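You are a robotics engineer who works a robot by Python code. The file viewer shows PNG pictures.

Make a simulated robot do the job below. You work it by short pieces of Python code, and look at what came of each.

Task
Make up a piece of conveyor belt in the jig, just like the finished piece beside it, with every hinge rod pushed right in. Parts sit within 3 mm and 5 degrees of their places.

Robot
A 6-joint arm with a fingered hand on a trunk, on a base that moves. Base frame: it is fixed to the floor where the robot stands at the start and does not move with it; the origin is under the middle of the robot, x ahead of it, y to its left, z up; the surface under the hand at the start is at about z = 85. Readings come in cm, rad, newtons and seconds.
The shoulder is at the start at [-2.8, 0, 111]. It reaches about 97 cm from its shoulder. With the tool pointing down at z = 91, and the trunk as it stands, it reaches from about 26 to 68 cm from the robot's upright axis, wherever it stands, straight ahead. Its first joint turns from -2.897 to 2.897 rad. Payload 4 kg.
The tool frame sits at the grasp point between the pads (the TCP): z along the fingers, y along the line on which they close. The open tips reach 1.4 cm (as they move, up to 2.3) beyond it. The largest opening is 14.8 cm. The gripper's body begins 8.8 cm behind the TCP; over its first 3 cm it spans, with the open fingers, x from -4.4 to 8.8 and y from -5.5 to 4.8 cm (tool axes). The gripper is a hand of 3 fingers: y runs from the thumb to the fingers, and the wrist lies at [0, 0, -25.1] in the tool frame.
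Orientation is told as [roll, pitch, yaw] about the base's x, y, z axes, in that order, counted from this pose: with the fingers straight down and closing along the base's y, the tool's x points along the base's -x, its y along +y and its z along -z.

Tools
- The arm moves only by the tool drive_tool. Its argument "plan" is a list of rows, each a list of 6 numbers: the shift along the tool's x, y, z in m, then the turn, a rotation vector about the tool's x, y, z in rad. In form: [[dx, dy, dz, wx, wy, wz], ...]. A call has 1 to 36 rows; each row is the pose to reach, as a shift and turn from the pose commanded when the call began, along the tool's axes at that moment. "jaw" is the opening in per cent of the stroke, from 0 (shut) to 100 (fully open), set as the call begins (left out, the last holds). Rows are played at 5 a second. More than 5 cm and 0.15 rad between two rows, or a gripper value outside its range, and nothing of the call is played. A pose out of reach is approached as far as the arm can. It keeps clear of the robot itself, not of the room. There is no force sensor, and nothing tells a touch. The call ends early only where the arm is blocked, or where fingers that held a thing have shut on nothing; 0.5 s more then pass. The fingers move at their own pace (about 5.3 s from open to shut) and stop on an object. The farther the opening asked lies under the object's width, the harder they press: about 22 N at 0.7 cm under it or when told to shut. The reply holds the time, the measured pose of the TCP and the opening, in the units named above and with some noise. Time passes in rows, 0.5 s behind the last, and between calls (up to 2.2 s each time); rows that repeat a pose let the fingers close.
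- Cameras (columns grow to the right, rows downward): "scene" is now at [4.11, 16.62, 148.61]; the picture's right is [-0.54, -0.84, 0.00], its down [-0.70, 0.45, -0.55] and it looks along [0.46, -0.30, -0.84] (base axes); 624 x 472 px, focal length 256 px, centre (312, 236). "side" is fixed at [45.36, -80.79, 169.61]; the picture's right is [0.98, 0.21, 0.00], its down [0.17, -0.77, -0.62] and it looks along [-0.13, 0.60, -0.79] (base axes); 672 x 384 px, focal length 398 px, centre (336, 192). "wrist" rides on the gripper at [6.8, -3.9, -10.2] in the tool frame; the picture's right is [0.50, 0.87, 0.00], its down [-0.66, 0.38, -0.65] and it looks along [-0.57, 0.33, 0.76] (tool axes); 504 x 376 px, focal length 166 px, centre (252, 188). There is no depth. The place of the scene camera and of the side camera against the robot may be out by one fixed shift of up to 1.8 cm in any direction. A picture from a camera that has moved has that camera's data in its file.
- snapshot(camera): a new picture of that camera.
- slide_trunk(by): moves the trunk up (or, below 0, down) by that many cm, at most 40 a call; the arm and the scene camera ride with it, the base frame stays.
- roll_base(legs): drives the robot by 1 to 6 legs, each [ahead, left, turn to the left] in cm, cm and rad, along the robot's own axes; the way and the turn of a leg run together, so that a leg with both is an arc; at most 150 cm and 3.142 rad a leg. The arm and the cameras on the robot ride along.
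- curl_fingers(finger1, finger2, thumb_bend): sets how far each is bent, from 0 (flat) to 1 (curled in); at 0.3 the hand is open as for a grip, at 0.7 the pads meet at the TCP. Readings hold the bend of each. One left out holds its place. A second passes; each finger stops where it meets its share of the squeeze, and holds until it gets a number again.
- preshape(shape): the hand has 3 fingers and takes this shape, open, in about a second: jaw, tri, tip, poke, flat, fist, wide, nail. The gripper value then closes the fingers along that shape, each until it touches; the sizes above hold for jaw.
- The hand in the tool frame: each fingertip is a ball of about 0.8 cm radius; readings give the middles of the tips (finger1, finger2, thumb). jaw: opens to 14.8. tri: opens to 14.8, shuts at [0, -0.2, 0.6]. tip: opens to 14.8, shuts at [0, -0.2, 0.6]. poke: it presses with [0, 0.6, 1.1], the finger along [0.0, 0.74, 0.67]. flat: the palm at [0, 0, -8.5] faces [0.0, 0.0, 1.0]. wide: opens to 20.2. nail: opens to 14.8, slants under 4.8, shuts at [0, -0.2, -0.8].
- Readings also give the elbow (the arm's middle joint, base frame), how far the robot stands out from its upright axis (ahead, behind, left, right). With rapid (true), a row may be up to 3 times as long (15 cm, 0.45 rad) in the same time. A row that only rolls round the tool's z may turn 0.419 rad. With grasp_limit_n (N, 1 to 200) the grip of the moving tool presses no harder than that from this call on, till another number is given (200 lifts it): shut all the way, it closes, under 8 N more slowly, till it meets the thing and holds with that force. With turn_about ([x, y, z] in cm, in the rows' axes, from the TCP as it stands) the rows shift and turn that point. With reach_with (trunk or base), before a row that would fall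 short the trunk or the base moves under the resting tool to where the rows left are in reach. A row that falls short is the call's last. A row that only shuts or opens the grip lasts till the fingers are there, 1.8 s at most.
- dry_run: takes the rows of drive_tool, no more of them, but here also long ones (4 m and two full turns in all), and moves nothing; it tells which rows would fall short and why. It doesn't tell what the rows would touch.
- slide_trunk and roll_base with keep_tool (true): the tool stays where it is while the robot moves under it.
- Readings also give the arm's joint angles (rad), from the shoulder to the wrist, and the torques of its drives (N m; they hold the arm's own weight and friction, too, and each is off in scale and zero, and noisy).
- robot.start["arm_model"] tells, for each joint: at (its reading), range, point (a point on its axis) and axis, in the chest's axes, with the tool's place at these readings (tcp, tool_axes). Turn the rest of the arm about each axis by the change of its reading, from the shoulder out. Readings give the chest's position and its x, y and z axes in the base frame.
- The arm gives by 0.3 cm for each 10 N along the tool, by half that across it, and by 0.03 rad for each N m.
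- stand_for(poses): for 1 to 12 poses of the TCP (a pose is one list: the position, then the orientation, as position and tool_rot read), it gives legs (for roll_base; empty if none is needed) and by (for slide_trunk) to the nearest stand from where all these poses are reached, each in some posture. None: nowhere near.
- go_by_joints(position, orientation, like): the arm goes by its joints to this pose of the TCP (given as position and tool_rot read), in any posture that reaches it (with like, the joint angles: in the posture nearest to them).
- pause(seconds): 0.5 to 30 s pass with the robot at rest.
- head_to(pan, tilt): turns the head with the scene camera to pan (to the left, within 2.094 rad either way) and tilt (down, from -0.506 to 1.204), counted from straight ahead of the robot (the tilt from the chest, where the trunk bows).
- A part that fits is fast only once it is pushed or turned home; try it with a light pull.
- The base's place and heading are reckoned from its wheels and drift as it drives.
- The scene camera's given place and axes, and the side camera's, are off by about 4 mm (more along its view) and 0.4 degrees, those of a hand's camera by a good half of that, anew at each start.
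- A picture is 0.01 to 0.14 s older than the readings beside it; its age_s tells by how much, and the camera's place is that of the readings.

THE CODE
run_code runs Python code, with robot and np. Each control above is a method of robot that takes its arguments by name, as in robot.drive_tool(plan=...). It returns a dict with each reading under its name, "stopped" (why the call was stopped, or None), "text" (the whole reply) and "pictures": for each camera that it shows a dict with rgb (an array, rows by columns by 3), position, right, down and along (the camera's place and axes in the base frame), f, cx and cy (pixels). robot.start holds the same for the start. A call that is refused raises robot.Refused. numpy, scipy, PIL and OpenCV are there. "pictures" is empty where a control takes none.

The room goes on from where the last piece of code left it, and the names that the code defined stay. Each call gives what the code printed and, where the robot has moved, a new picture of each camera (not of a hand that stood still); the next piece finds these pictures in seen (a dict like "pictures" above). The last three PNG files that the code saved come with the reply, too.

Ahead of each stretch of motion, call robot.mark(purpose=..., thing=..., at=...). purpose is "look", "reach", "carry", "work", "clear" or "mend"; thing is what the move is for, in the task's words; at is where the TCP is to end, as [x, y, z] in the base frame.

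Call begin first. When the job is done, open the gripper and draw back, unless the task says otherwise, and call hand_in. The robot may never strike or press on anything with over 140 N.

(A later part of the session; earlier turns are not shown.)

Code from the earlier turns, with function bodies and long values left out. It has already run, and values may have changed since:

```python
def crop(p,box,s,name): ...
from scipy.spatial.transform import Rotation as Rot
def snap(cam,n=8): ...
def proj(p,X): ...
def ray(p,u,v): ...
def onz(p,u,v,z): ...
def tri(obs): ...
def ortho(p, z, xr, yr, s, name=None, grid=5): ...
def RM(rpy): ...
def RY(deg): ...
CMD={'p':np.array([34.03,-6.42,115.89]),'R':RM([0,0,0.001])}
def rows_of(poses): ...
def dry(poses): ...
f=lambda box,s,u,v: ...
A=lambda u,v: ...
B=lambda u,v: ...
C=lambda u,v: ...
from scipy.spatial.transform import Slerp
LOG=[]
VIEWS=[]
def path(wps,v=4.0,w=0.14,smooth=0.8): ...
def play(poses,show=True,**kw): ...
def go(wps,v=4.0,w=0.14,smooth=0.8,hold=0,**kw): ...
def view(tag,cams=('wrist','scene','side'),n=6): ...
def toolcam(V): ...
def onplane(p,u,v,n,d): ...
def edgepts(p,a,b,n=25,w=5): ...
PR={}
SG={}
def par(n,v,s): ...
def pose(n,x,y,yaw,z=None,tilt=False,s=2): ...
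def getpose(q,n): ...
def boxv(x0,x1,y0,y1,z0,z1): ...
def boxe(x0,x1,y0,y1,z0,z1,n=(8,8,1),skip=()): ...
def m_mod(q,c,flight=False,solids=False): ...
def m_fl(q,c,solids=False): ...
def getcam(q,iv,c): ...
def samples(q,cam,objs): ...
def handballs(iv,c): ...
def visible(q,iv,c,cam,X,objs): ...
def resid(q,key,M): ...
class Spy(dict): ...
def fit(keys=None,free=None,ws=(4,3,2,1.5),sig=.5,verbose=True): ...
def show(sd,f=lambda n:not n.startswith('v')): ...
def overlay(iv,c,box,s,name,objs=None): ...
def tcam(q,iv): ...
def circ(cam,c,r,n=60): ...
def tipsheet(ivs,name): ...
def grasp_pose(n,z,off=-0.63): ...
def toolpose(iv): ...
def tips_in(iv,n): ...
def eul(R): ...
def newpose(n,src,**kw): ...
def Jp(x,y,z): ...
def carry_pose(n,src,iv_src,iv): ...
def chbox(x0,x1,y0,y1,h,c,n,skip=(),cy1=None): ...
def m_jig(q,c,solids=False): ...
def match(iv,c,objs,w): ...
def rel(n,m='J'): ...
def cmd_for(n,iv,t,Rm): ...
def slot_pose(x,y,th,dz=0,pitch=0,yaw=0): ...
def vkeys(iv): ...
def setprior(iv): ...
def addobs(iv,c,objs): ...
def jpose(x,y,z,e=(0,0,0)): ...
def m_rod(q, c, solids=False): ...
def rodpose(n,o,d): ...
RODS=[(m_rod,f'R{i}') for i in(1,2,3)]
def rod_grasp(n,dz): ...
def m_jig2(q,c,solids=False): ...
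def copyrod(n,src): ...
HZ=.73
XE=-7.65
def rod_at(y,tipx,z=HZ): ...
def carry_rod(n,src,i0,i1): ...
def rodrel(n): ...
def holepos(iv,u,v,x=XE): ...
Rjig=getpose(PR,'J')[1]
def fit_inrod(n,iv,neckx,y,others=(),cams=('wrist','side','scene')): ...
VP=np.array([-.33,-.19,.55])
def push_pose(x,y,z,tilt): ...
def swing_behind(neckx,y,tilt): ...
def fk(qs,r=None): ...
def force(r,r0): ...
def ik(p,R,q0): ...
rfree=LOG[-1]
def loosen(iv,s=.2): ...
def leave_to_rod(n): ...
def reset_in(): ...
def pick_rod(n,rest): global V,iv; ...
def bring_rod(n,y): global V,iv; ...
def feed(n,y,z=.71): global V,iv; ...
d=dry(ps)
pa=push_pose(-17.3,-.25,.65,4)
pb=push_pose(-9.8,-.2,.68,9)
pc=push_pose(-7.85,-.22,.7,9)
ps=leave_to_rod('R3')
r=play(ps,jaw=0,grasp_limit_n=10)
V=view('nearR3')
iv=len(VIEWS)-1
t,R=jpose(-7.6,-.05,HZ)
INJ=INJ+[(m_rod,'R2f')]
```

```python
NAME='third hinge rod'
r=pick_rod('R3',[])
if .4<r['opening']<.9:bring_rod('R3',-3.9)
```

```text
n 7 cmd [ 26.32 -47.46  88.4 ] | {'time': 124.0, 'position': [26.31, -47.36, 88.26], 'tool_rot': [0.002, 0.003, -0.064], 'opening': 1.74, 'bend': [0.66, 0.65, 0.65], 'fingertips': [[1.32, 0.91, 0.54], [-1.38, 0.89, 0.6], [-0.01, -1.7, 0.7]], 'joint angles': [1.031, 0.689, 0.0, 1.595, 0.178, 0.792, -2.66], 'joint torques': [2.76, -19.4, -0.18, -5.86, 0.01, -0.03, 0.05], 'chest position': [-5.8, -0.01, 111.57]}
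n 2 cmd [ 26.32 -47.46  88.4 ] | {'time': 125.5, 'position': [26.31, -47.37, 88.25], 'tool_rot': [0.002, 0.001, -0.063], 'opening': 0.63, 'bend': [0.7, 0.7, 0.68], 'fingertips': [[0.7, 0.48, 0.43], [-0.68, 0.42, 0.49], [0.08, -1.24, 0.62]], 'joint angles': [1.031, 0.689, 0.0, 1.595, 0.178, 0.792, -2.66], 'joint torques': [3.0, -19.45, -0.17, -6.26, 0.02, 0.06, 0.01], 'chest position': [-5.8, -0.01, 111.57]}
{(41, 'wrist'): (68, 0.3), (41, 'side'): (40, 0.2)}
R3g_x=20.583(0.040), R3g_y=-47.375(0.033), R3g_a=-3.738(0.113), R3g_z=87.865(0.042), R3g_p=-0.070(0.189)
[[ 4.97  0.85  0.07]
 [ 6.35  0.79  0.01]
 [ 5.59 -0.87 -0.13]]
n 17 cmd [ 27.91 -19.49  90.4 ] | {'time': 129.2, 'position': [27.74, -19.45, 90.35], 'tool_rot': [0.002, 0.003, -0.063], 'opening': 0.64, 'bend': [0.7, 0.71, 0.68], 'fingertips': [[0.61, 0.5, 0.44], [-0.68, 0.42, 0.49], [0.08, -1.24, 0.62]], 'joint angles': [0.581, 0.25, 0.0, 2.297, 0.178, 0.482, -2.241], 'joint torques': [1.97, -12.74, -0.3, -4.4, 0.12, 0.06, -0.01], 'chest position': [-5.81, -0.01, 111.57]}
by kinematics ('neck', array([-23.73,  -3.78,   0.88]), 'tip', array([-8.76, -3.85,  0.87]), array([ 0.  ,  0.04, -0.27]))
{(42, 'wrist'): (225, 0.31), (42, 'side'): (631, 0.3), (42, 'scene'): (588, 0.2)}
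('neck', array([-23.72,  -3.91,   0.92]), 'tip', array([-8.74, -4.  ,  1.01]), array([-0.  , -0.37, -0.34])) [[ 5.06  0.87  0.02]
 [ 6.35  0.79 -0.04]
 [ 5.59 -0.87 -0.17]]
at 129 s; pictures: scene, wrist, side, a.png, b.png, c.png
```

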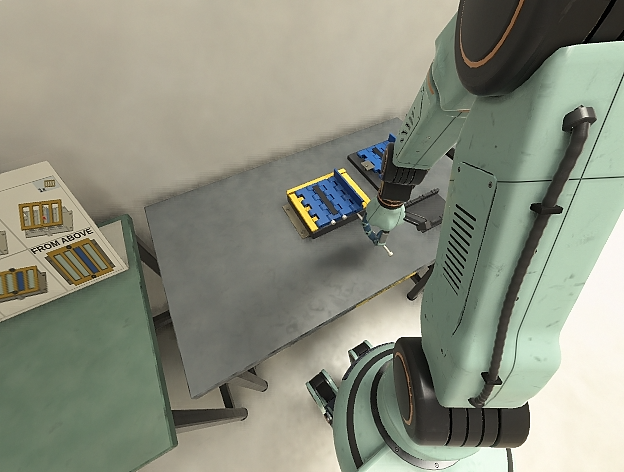

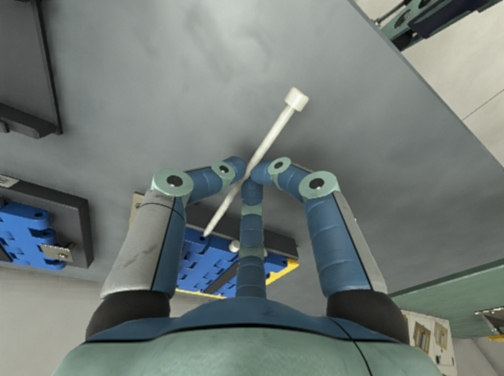

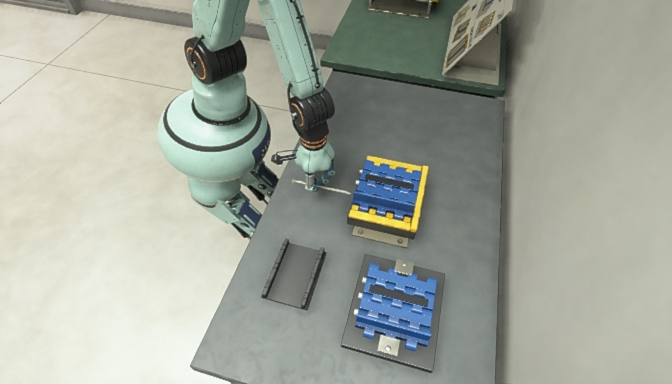

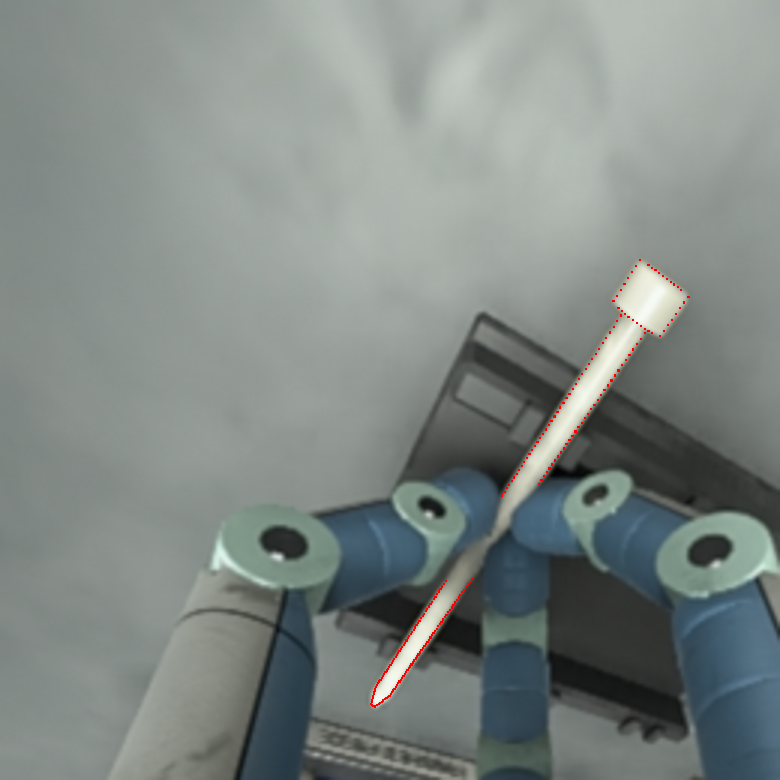

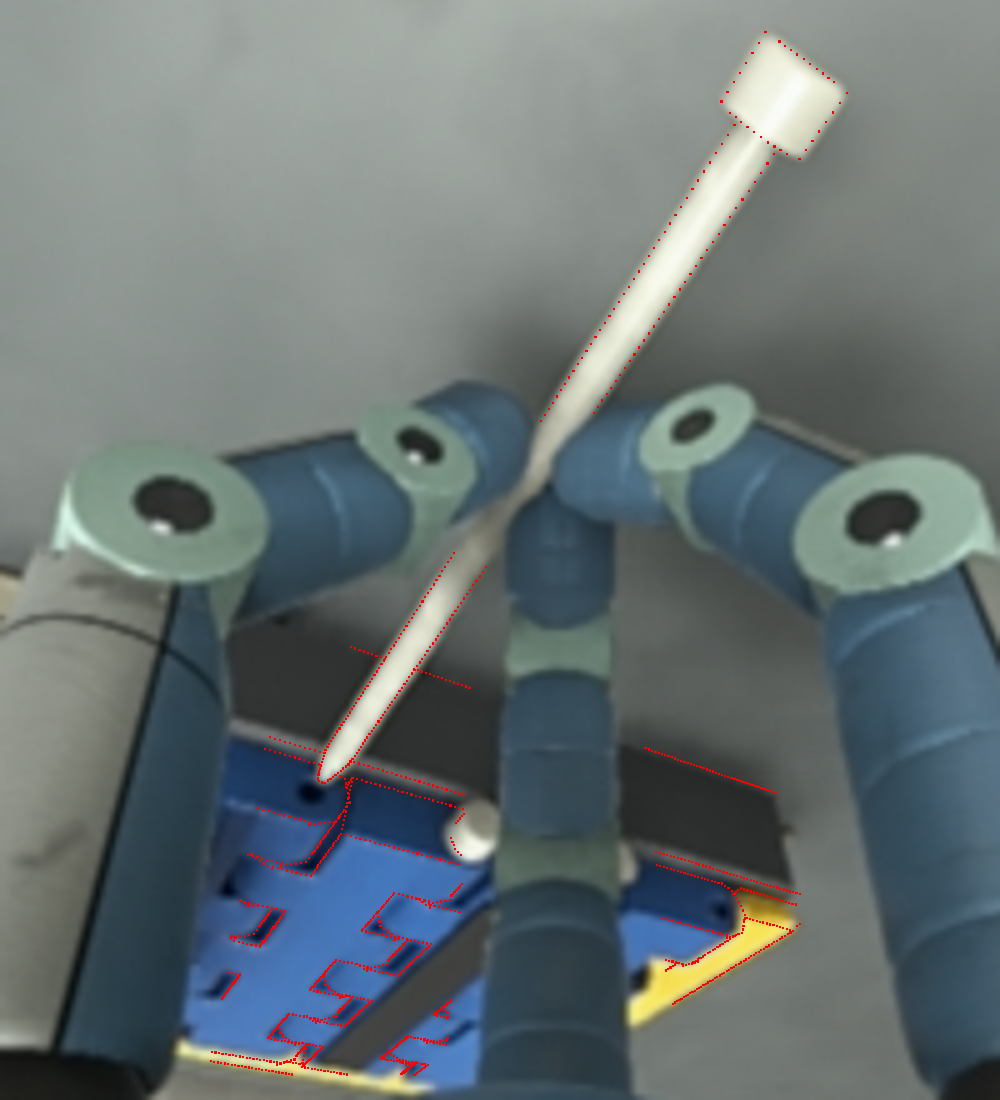

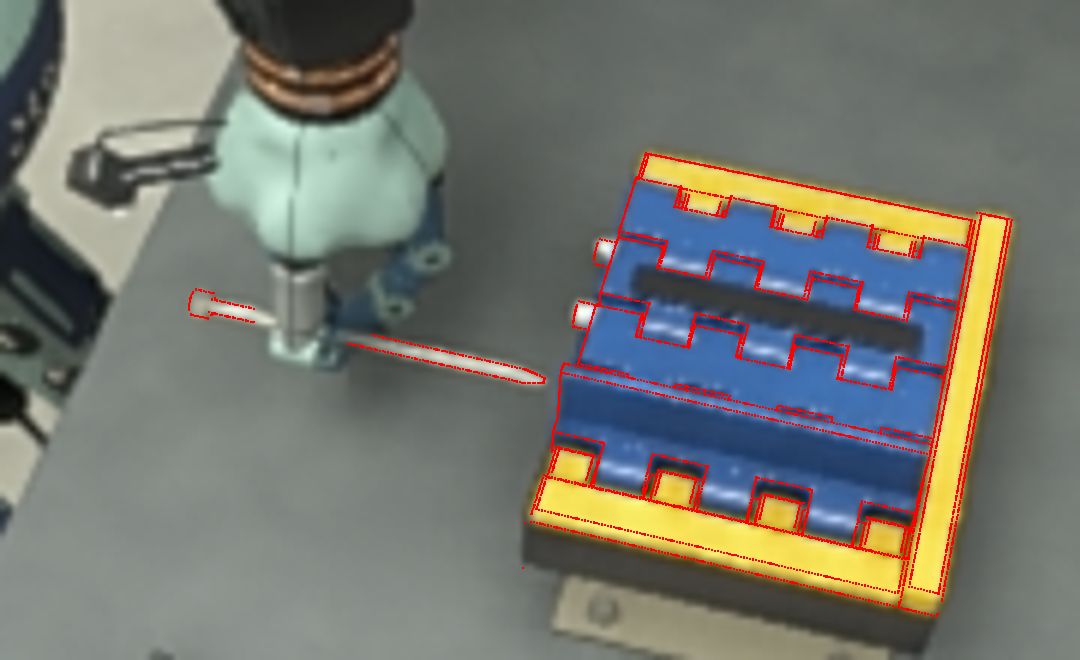

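```python
h=holepos(iv,140+311/5,80+794/5);print(h)
def feed(n,y,z=.71,pitch=0,L=7.7):
    global V,iv
    t,R=jpose(XE-.6,y,z,(0,pitch,0));p1,Re=cmd_for(n+'h',iv,t-R[:,0]*PR['rL'],R);print(p1-CMD['p'],eul(Re))
    p2=p1+Rjig@[L,0,0];r0=LOG[-1]
    robot.mark(purpose='work',thing=NAME,at=list(p2))
    r=go([(p1,Re,.3),(p1+Rjig@[3.5,0,0],Re,.4),(p2,Re,.6)],smooth=.6);print(force(r,r0))
    V=view('ins'+n);iv=len(VIEWS)-1
    fit_inrod(n+'j',iv,-15.55,y)
    overlay(iv,'wrist',(60,70,340,300),3.5,'a.png');overlay(iv,'side',(260,130,440,240),6,'b.png')
feed('R3',(h[1]-3.86)/2-.02,.77)
```

```text
[-7.65 -3.95  0.8 ]
[ 0.49334196 -0.01218339 -0.18275494] [ 0.    0.44 -3.08]
n 20 cmd [ 36.09 -19.97  90.22] | {'time': 133.7, 'position': [35.75, -19.78, 90.39], 'tool_rot': [0.0, 0.002, -0.055], 'opening': 0.63, 'bend': [0.7, 0.71, 0.68], 'fingertips': [[0.75, 0.52, 0.48], [-0.42, 0.49, 0.47], [0.08, -1.24, 0.62]], 'joint angles': [0.483, 0.37, 0.0, 2.056, 0.113, 0.592, -2.089], 'joint torques': [0.68, -14.63, -0.06, -6.64, 0.48, -1.04, 0.01], 'chest position': [-5.94, 0.03, 111.46]}
[5.2 0.2 1. ]
{(43, 'wrist'): (188, 0.29), (43, 'side'): (555, 0.3), (43, 'scene'): (463, 0.2)}
('neck', array([-15.7 ,  -3.93,   0.79]), 'tip', array([-0.72, -3.95,  0.81]), array([ 0.  , -0.07, -0.07])) [[ 4.94  0.92  0.01]
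 [ 6.11  0.9   0.02]
 [ 5.62 -0.84 -0.13]]
at 134 s; pictures: scene, wrist, side, a.png, b.png
```

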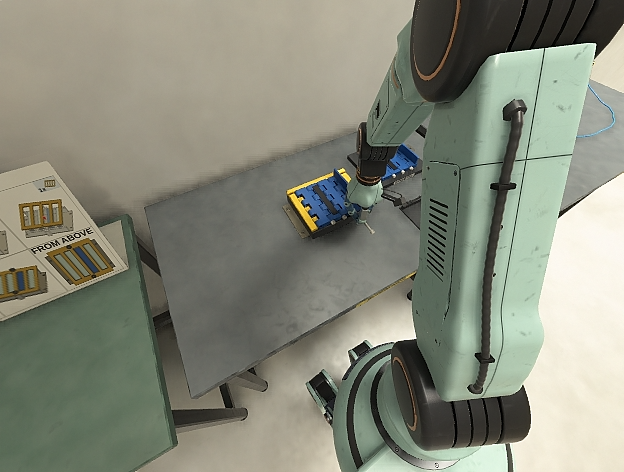

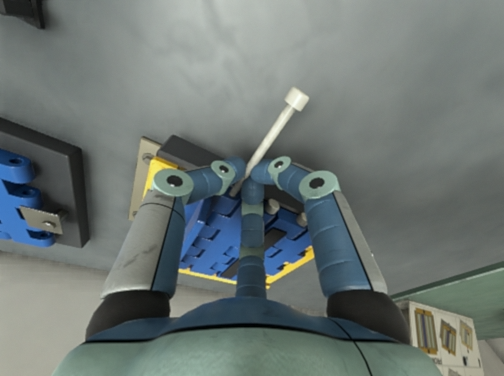

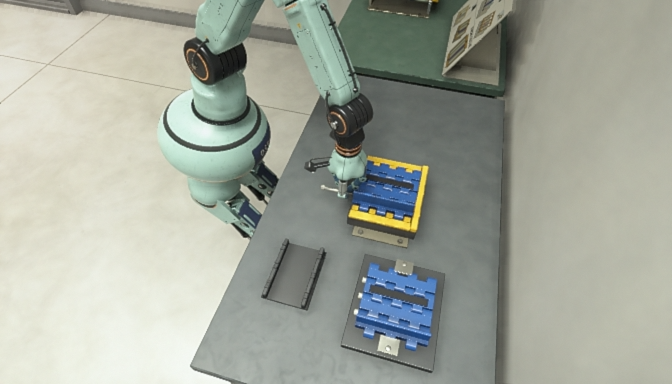

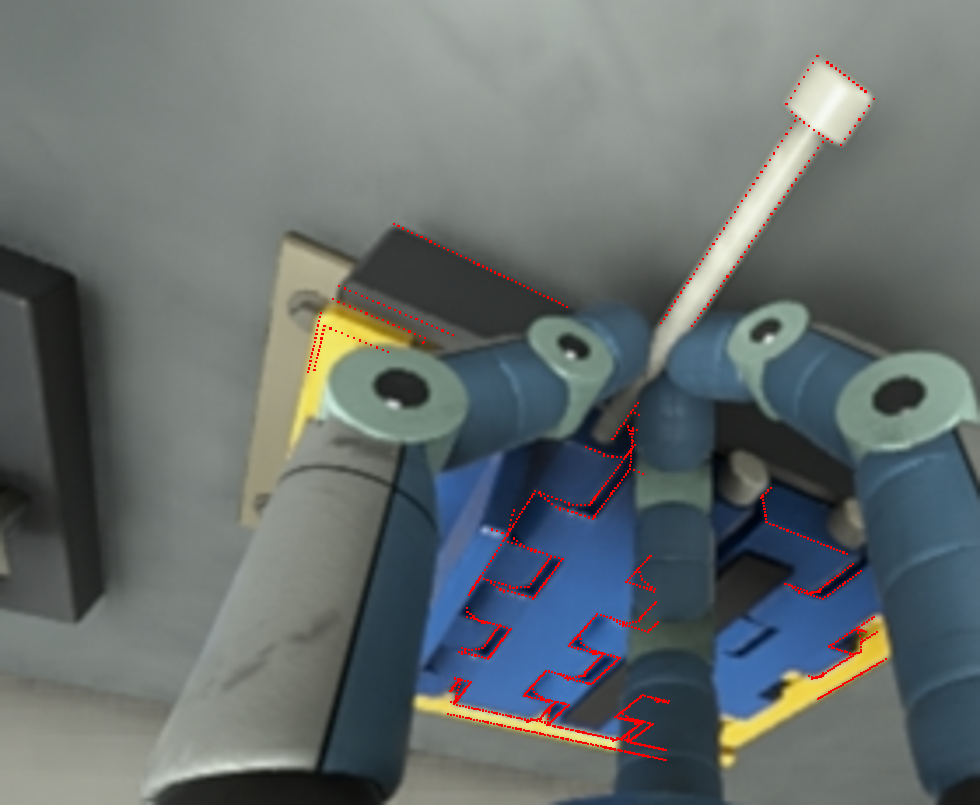

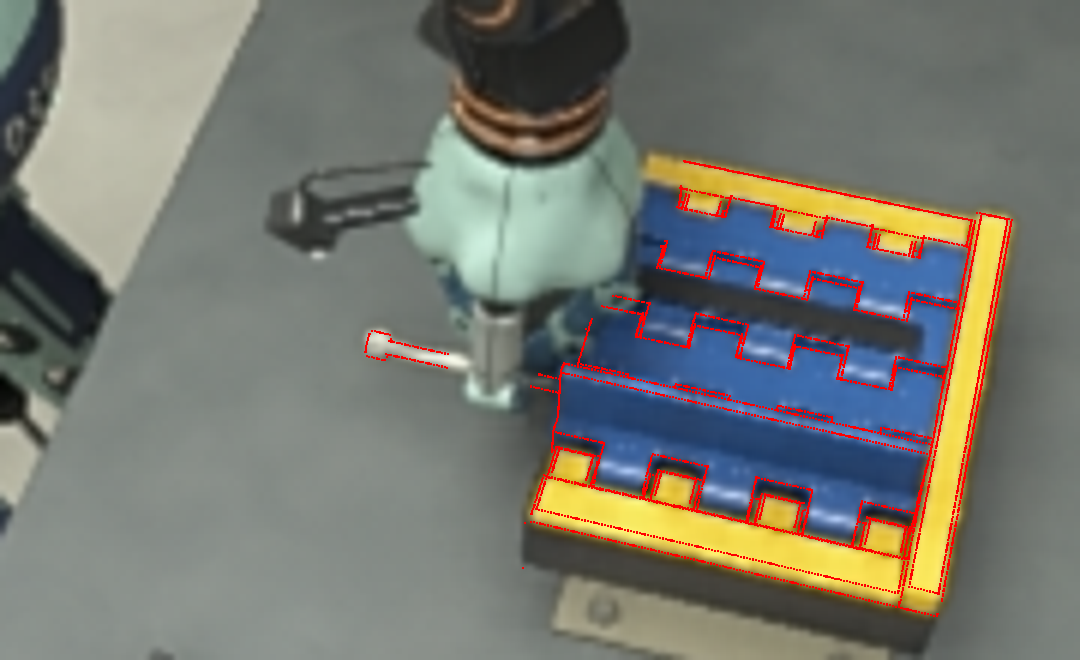

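```python
q=tcam(PR,39);s_=onplane(q,235.3,175,[1,0,0],.9);b_=onplane(q,189,186,[1,0,0],1.05);s_[0]=b_[0]=0;print(s_,b_)
def push_pose(x,y,z,tilt,yaw=30):
    R=Rjig@Rot.from_euler('y',-tilt,degrees=True).as_matrix()@RY(yaw);return Jp(x,y,z)-R@VP,R
pts=[]
A=np.linspace(0,2*np.pi,24)
for c,rad,hw in[(s_,.9,.9),(b_,1.05,1.05)]:
    pts+=[c+[x,rad*np.cos(a),rad*np.sin(a)] for a in A for x in(-hw,0,hw)]
for a0,a1,rad in[(np.array([0,-.4,.5]),s_,.85),(s_,b_,.95)]:
    d=(a1-a0)/np.linalg.norm(a1-a0);e=np.cross(d,[1,0,0])
    pts+=[a0+(a1-a0)*s+rad*(np.cos(a)*e+np.sin(a)*np.array([1,0,0])) for a in A for s in np.linspace(0,1,12)]
pts=np.array(pts);tj=getpose(PR,'J')[0]
for yaw in(30,24,20):
    for tl in(8,10,12,14):
        p,R=push_pose(-8.6,-3.9,.65,tl,yaw);X=(pts@R.T+p-tj)@Rjig
        dist=np.linalg.norm(X-np.clip(X,[-7.6,-6.03,0],[7.6,-5.53,4.5]),axis=1).min()
        print(yaw,tl,round(dist,2),ik(p,R,rfree['joint angles']).round(2))
for x,tl in[(-18.8,4),(-18.8,6),(-14,9)]:print(x,tl,ik(*push_pose(x,-3.9,.65,tl,23),rfree['joint angles']).round(2))
```

```text
[ 0.         -1.55305277 -1.42943309] [ 0.         -3.8229899  -3.99741042]
30 8 0.0 [ 0.52  0.34 -0.    2.13  0.32  0.43 -2.83]
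30 10 0.0 [ 0.53  0.33 -0.    2.16  0.4   0.4  -2.91]
30 12 0.0 [ 0.54  0.33 -0.    2.18  0.5   0.36 -3.01]
30 14 0.0 [ 0.55  0.32 -0.    2.21  0.62  0.33 -3.14]
24 8 0.0 [ 0.52  0.34  0.    2.13  0.32  0.43 -2.72]
24 10 0.0 [ 0.53  0.33  0.    2.16  0.4   0.39 -2.8 ]
24 12 0.0 [ 0.54  0.33 -0.    2.18  0.5   0.36 -2.91]
24 14 0.02 [ 0.55  0.32  0.    2.21  0.62  0.33 -3.03]
20 8 0.0 [ 0.52  0.34 -0.    2.13  0.32  0.43 -2.65]
20 10 0.02 [ 0.53  0.33  0.    2.16  0.4   0.39 -2.73]
20 12 0.08 [ 0.54  0.33  0.    2.18  0.5   0.36 -2.84]
20 14 0.14 [ 0.55  0.32  0.    2.21  0.62  0.32 -2.96]
-18.8 4 [ 0.63  0.22  0.    2.37  0.33  0.39 -2.83]
-18.8 6 [ 0.64  0.21  0.    2.39  0.42  0.36 -2.94]
-14 9 [ 0.59  0.26 -0.    2.3   0.47  0.36 -2.92]
at 134 s; pictures: none, as the robot has not moved
```

```python
def push_pose(x,y,z,tilt,yaw=30,roll=0,vp=None):
    R=Rjig@Rot.from_euler('x',-roll,degrees=True).as_matrix()@Rot.from_euler('y',-tilt,degrees=True).as_matrix()@RY(yaw);return Jp(x,y,z)-R@(VP if vp is None else vp),R
for yaw,tl,ro in[(30,10,10),(30,10,20),(25,10,15),(20,10,10),(20,10,15),(20,8,15),(20,5,15),(15,10,10),(15,14,0),(10,12,0),(10,15,0),(10,10,8),(5,15,0),(0,15,0)]:
    p,R=push_pose(-8.7,-3.9,.65,tl,yaw,ro);X=(pts@R.T+p-tj)@Rjig
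    dist=np.linalg.norm(X-np.clip(X,[-7.55,-6.03,0],[7.6,-5.53,4.5]),axis=1).min()
    T_=(np.array([[-.5,.5,.58],[.05,-.45,.55]])@R.T+p-tj)@Rjig
    print(yaw,tl,ro,round(dist,2),ik(p,R,rfree['joint angles']).round(2),T_.round(2).tolist())
p,R=toolpose(39);print((R@VP+p-tj)@Rjig, ((pts@R.T+p-tj)@Rjig)[:72,0].max())
```

```text
30 10 10 0.0 [ 0.43  0.31  0.    2.22 -0.16  0.26 -2.32] [[-8.89, -3.24, 0.47], [-8.9, -4.31, 0.69]]
30 10 20 0.08 [ 0.32  0.31  0.    2.26 -0.97  0.3  -1.45] [[-8.89, -3.28, 0.36], [-8.9, -4.3, 0.76]]
25 10 15 0.05 [ 0.37  0.3   0.    2.24 -0.59  0.25 -1.77] [[-8.83, -3.24, 0.42], [-8.93, -4.29, 0.71]]
20 10 10 0.2 [ 0.42  0.31 -0.    2.22 -0.16  0.26 -2.14] [[-8.77, -3.21, 0.49], [-8.96, -4.28, 0.67]]
20 10 15 0.23 [ 0.37  0.3  -0.    2.24 -0.59  0.25 -1.68] [[-8.77, -3.23, 0.43], [-8.96, -4.27, 0.7]]
20 8 15 0.11 [ 0.36  0.31  0.    2.22 -0.54  0.31 -1.73] [[-8.77, -3.23, 0.43], [-8.97, -4.27, 0.71]]
20 5 15 0.0 [ 0.35  0.33  0.    2.17 -0.48  0.38 -1.77] [[-8.77, -3.23, 0.43], [-8.97, -4.27, 0.72]]
15 10 10 0.33 [ 0.42  0.31  0.    2.22 -0.16  0.26 -2.05] [[-8.71, -3.21, 0.5], [-9.0, -4.25, 0.66]]
15 14 0 0.44 [ 0.55  0.32 -0.    2.21  0.62  0.32 -2.88] [[-8.71, -3.19, 0.62], [-8.99, -4.25, 0.58]]
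10 12 0 0.54 [ 0.54  0.32 -0.    2.19  0.5   0.36 -2.66] [[-8.65, -3.19, 0.63], [-9.02, -4.22, 0.58]]
10 15 0 0.61 [ 0.55  0.31 -0.    2.23  0.69  0.31 -2.86] [[-8.65, -3.19, 0.63], [-9.02, -4.22, 0.56]]
10 10 8 0.49 [ 0.44  0.31  0.    2.21 -0.01  0.28 -2.12] [[-8.65, -3.2, 0.53], [-9.02, -4.23, 0.64]]
5 15 0 0.75 [ 0.55  0.31 -0.    2.23  0.69  0.31 -2.78] [[-8.59, -3.2, 0.65], [-9.04, -4.19, 0.56]]
0 15 0 0.89 [ 0.55  0.31 -0.    2.23  0.69  0.31 -2.69] [[-8.53, -3.21, 0.67], [-9.07, -4.16, 0.55]]
[-8.60237268 -0.14476726  0.65572108] -7.2677155078141675
at 134 s; pictures: none, as the robot has not moved
```

```python
F2=np.array([-.55,.5,.58])
p=CMD['p'].copy();R=CMD['R'];pb,Rb=push_pose(-18.9,-3.88,.78,9,8,vp=F2)
Rmid=Slerp([0,1],Rot.from_matrix([R,Rb]))(.85).as_matrix()
ps=path([(p+Rjig@[-.7,0,0],R,.35),(p+Rjig@[-2.2,0,2.4],R,1.2),(pb+Rjig@[0,0,2.6],Rmid,1.6),(pb,Rb,1.0)],smooth=.6)
print(ik(pb,Rb,rfree['joint angles']).round(2),ik(*push_pose(-14,-3.88,.78,12,8,vp=F2),rfree['joint angles']).round(2))
d=dry(ps);print(d)
if d.startswith('every'):
    robot.mark(purpose='reach',thing='head of the third hinge rod',at=list(ps[-1][0]))
    r=play(ps,jaw=12)
    V=view('behindR3');iv=len(VIEWS)-1
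    fit_inrod('R3k',iv,-15.7,-3.93);print(tips_in(iv,'J'))
    overlay(iv,'wrist',(0,40,340,300),3,'a.png');overlay(iv,'side',(260,130,440,240),6,'b.png');crop(V['scene'],(280,160,410,270),7,'c.png')
```

```text
[ 0.69  0.2  -0.    2.42  0.6   0.33 -2.89] [ 0.62  0.25  0.    2.33  0.66  0.32 -2.87]
every row is in reach
fingertips at the last pose, as now bent (base frame): [[25.6, -19.8, 89.7], [26.6, -19.7, 89.9], [26.4, -21.4, 89.8]]
n 14 cmd [ 26.29 -20.23  90.35] | {'time': 137.5, 'position': [26.16, -20.16, 90.39], 'tool_rot': [-0.023, -0.148, 0.078], 'opening': 1.81, 'bend': [0.66, 0.65, 0.65], 'fingertips': [[1.41, 0.78, 0.59], [-1.57, 0.9, 0.63], [0.0, -1.7, 0.57]], 'joint angles': [0.686, 0.199, 0.0, 2.426, 0.579, 0.326, -2.868], 'joint torques': [1.26, -11.12, -0.2, -4.0, 0.1, -0.1, 0.01], 'chest position': [-5.77, 0.09, 111.51]}
{(44, 'wrist'): (225, 0.39), (44, 'side'): (618, 0.3), (44, 'scene'): (616, 0.2)}
('neck', array([-15.84,  -4.06,   0.68]), 'tip', array([-0.87, -3.89,  0.77]), array([ 0.  , -0.36,  0.65])) [[-5.15  0.26 -0.13]
 [-2.23  0.75  0.25]
 [-3.46 -2.03  0.14]]
[[-20.99  -3.86   0.51]
 [-18.08  -3.33   0.91]
 [-19.28  -6.12   0.8 ]]
at 138 s; pictures: scene, wrist, side, a.png, b.png, c.png
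```

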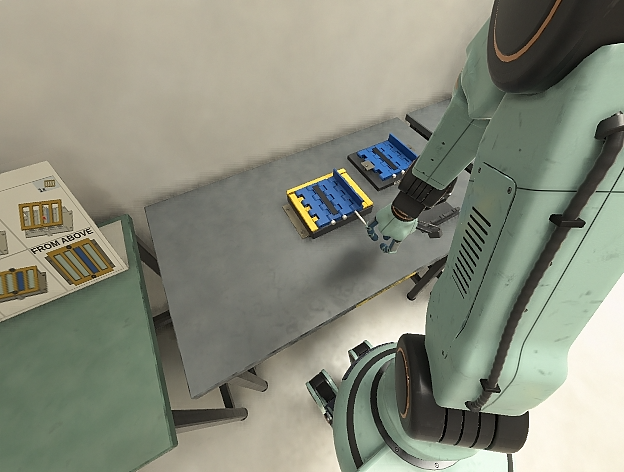

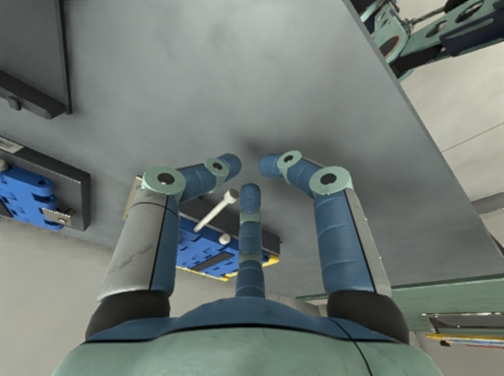

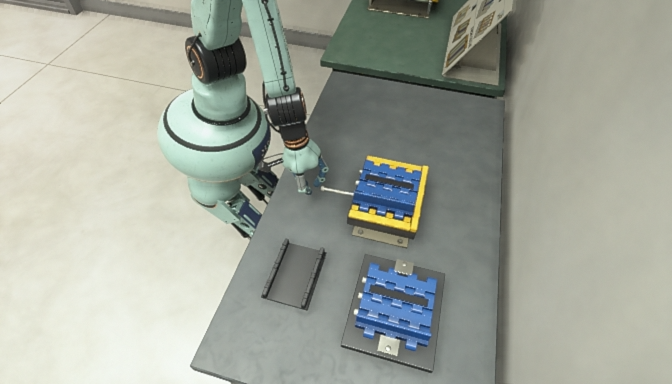

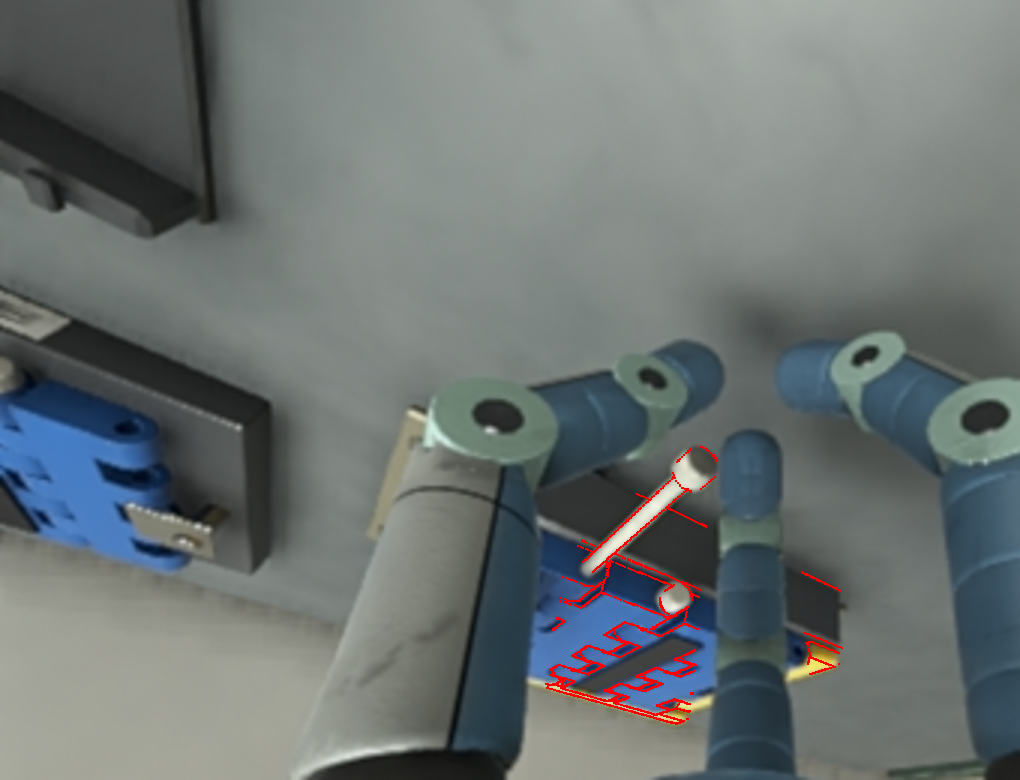

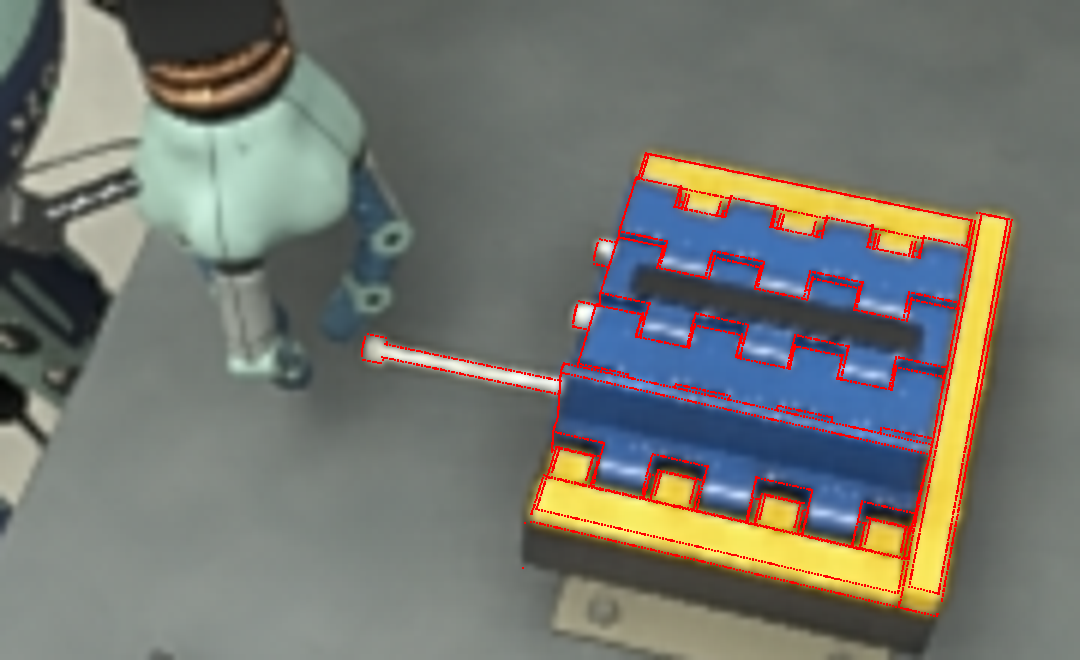

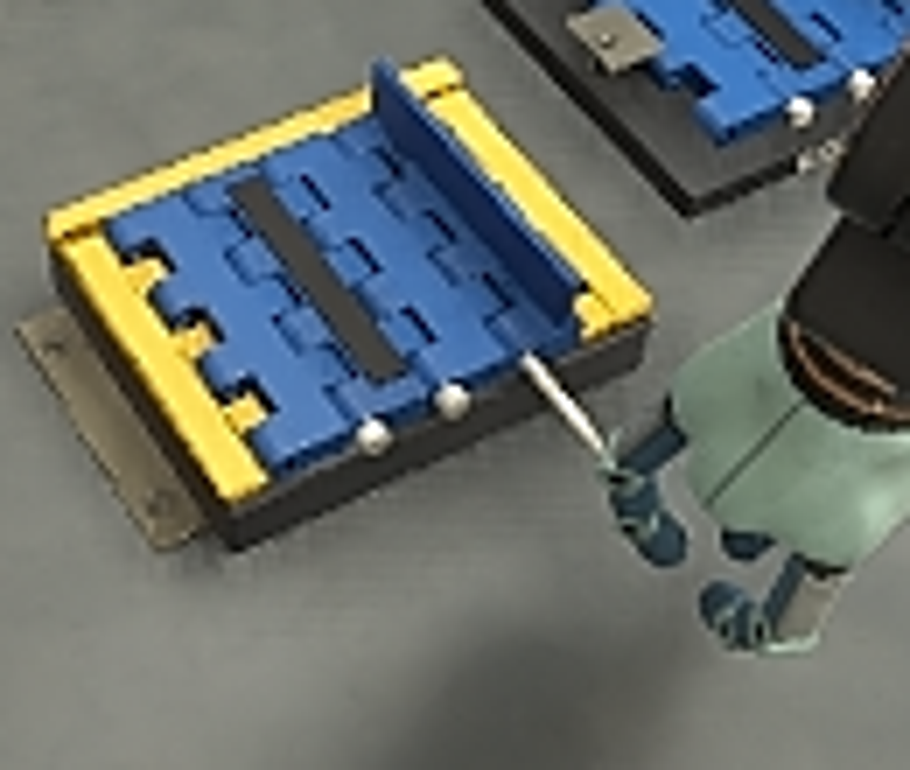

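```python
pa=push_pose(-17.7,-4.02,.72,10,8,vp=F2);pb=push_pose(-9.9,-3.95,.76,14,8,vp=F2);pc=push_pose(-7.95,-3.97,.78,14,8,vp=F2)
ps=path([(*pa,.35),(*pb,.6),(*pc,.35)],smooth=.6);d=dry(ps);print(d)
r0=LOG[-1]
if d.startswith('every'):
    robot.mark(purpose='work',thing='third hinge rod',at=list(push_pose(-9.0,-3.9,.78,14,8,vp=F2)[0]))
    r=play(ps,jaw=0,grasp_limit_n=200);print(force(r,rfree))
    V=view('pushR3');iv=len(VIEWS)-1
    addobs(iv,'wrist',INJ);loosen(iv);fit(keys=vkeys(iv),free=lambda m:m.startswith('v'),ws=(4,3,2,1.5));print(tips_in(iv,'J'))
    overlay(iv,'wrist',(60,60,340,300),4,'a.png');crop(V['side'],(310,130,440,250),6,'b.png')
```

```text
every row is in reach
fingertips at the last pose, as now bent (base frame): [[35.8, -20.3, 89.4], [38.6, -20.0, 90.0], [37.4, -22.7, 89.8]]
n 24 cmd [ 37.18 -20.99  90.3 ] | {'time': 142.8, 'position': [36.8, -20.79, 90.46], 'tool_rot': [-0.033, -0.242, 0.085], 'opening': 0.01, 'bend': [0.68, 0.73, 0.7], 'fingertips': [[1.19, 0.26, 0.79], [0.26, 0.6, 0.21], [-0.03, -0.45, 0.58]], 'joint angles': [0.56, 0.319, 0.0, 2.196, 0.602, 0.344, -2.752], 'joint torques': [0.3, -14.79, -0.16, -9.78, 0.86, -1.61, 0.05], 'chest position': [-5.79, 0.07, 111.56]}
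[ 9.6 -2.   0.7]
{(45, 'wrist'): (181, 0.3)}
[[-9.9  -4.31  0.27]
 [-9.19 -3.85  1.04]
 [-8.68 -4.84  0.78]]
at 143 s; pictures: scene, wrist, side, a.png, b.png
```

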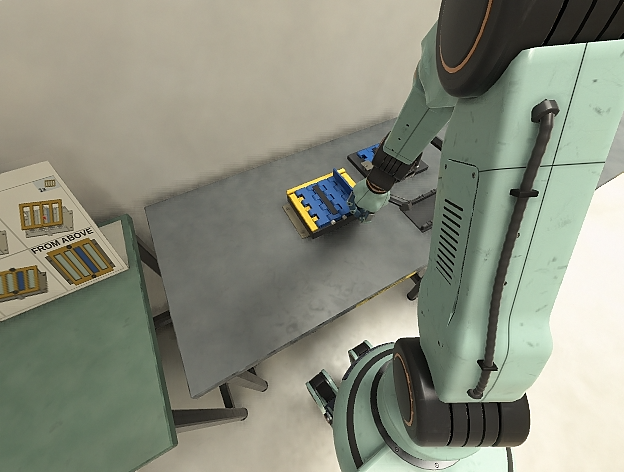

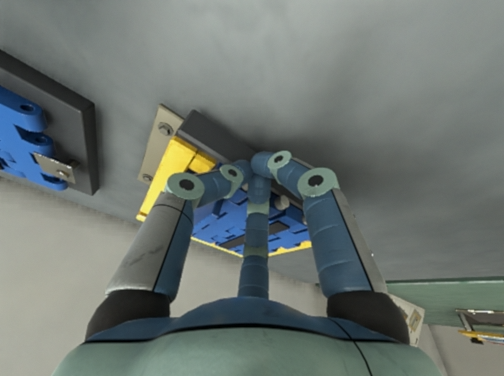

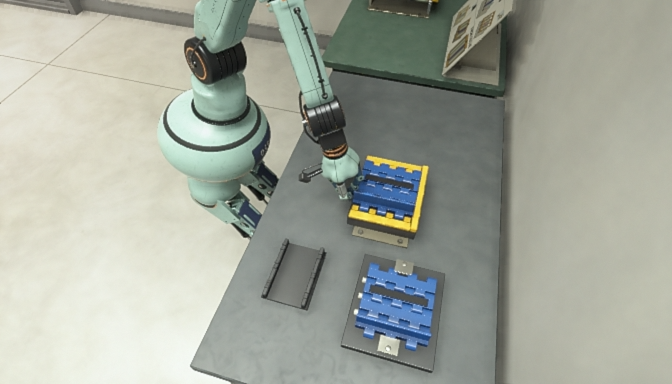

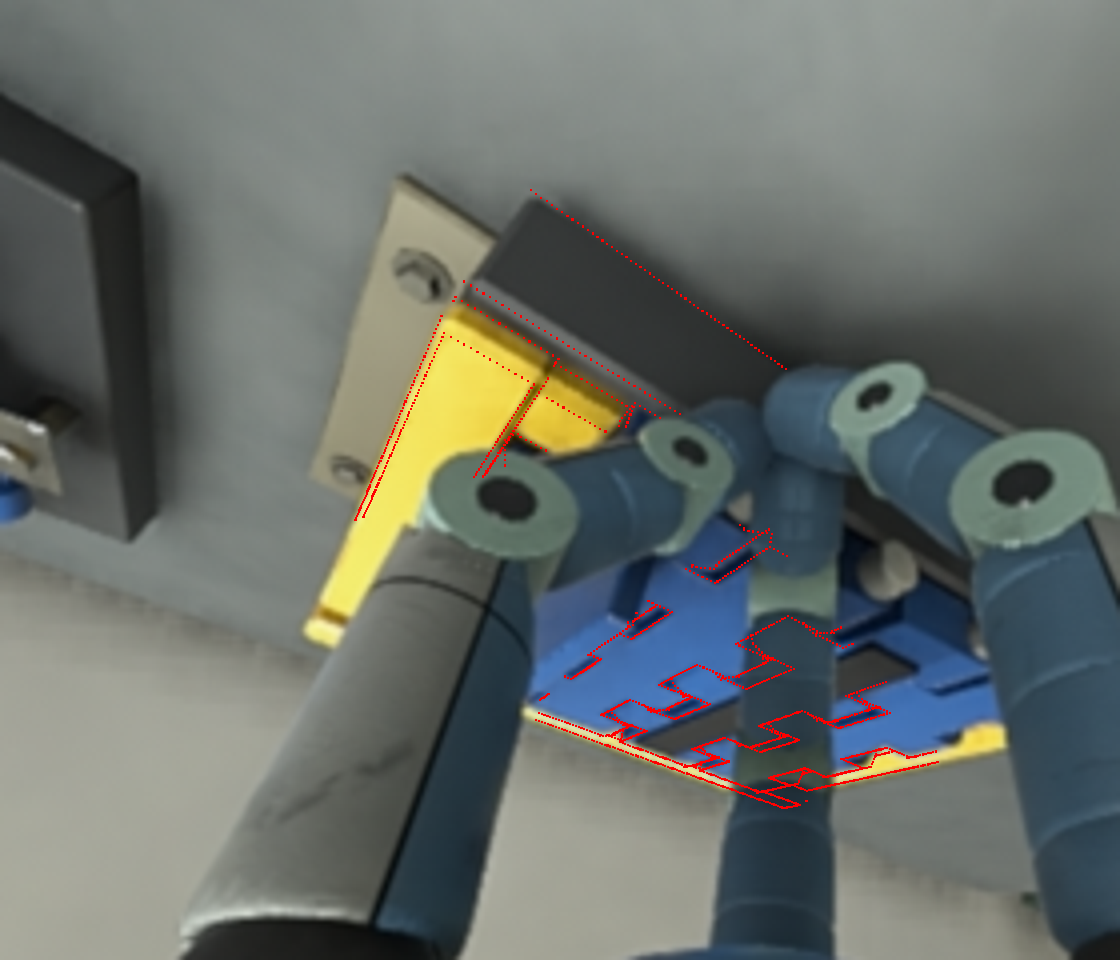

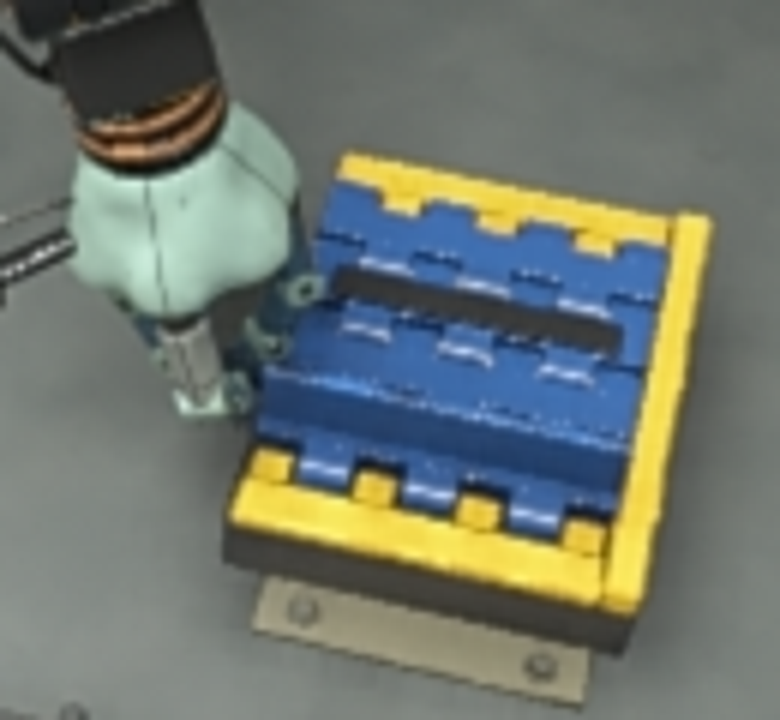

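```python
p=CMD['p'].copy();R=CMD['R'];pe=p+Rjig@[-4.0,0,.6]
robot.mark(purpose='clear',thing='third hinge rod',at=list(pe))
r=go([(p+Rjig@[-2.2,0,0],R,1.0),(pe,R,1.2)],smooth=.6)
V=view('backR3');iv=len(VIEWS)-1
t,R=jpose(-7.6,-3.9,HZ);rodpose('R3f',t,R[:,0]);SG['R3f_p']=SG['R3f_a']=.05;SG['R3f_z']=.03
INJ=INJ+[(m_rod,'R3f')]
for c in('wrist','side','scene'):addobs(iv,c,INJ)
loosen(iv,.1)
sd=fit(keys=vkeys(iv),free=lambda m:m.startswith(('v','R1f','R2f','R3f','in')),ws=(3,2,1.5))
for n in('R1f','R2f','R3f'):print(rodrel(n))
for f_,n in INJ[:4]:print(rel(n))
crop(V['wrist'],(170,160,320,270),8,'a.png');crop(V['side'],(325,145,445,245),9,'b.png');crop(V['scene'],(280,155,400,250),8,'c.png')
```

```text
n 6 cmd [ 33.18 -20.74  90.9 ] | {'time': 144.5, 'position': [33.22, -20.77, 90.9], 'tool_rot': [-0.035, -0.244, 0.083], 'opening': 0.01, 'bend': [0.69, 0.73, 0.7], 'fingertips': [[1.15, -0.01, 0.68], [0.09, 0.58, 0.28], [0.04, -0.62, 0.65]], 'joint angles': [0.613, 0.258, 0.0, 2.3, 0.707, 0.325, -2.906], 'joint torques': [1.41, -12.23, -0.09, -5.05, 0.03, 0.04, 0.04], 'chest position': [-5.84, -0.03, 111.39]}
{(46, 'wrist'): (167, 0.37), (46, 'side'): (582, 0.3), (46, 'scene'): (543, 0.19)}
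('neck', array([-7.48,  3.85,  0.73]), 'tip', array([7.5 , 3.85, 0.73]), array([0., 0., 0.]))
('neck', array([-7.54,  0.  ,  0.73]), 'tip', array([7.44, 0.  , 0.73]), array([0., 0., 0.]))
('neck', array([-7.6 , -4.06,  0.73]), 'tip', array([ 7.37, -4.06,  0.73]), array([ 0.,  0., -0.]))
(array([0.04 , 5.775, 0.   ]), array([ 0.  ,  0.  , -0.07]))
(array([0.058, 2.067, 0.   ]), array([ 0.  ,  0.  , -0.06]))
(array([-0.043, -1.922,  0.   ]), array([0.  , 0.  , 0.46]))
(array([-0.031, -5.682,  0.   ]), array([ 0.  ,  0.  , -0.29]))
at 144 s; pictures: scene, wrist, side, a.png, b.png, c.png
```

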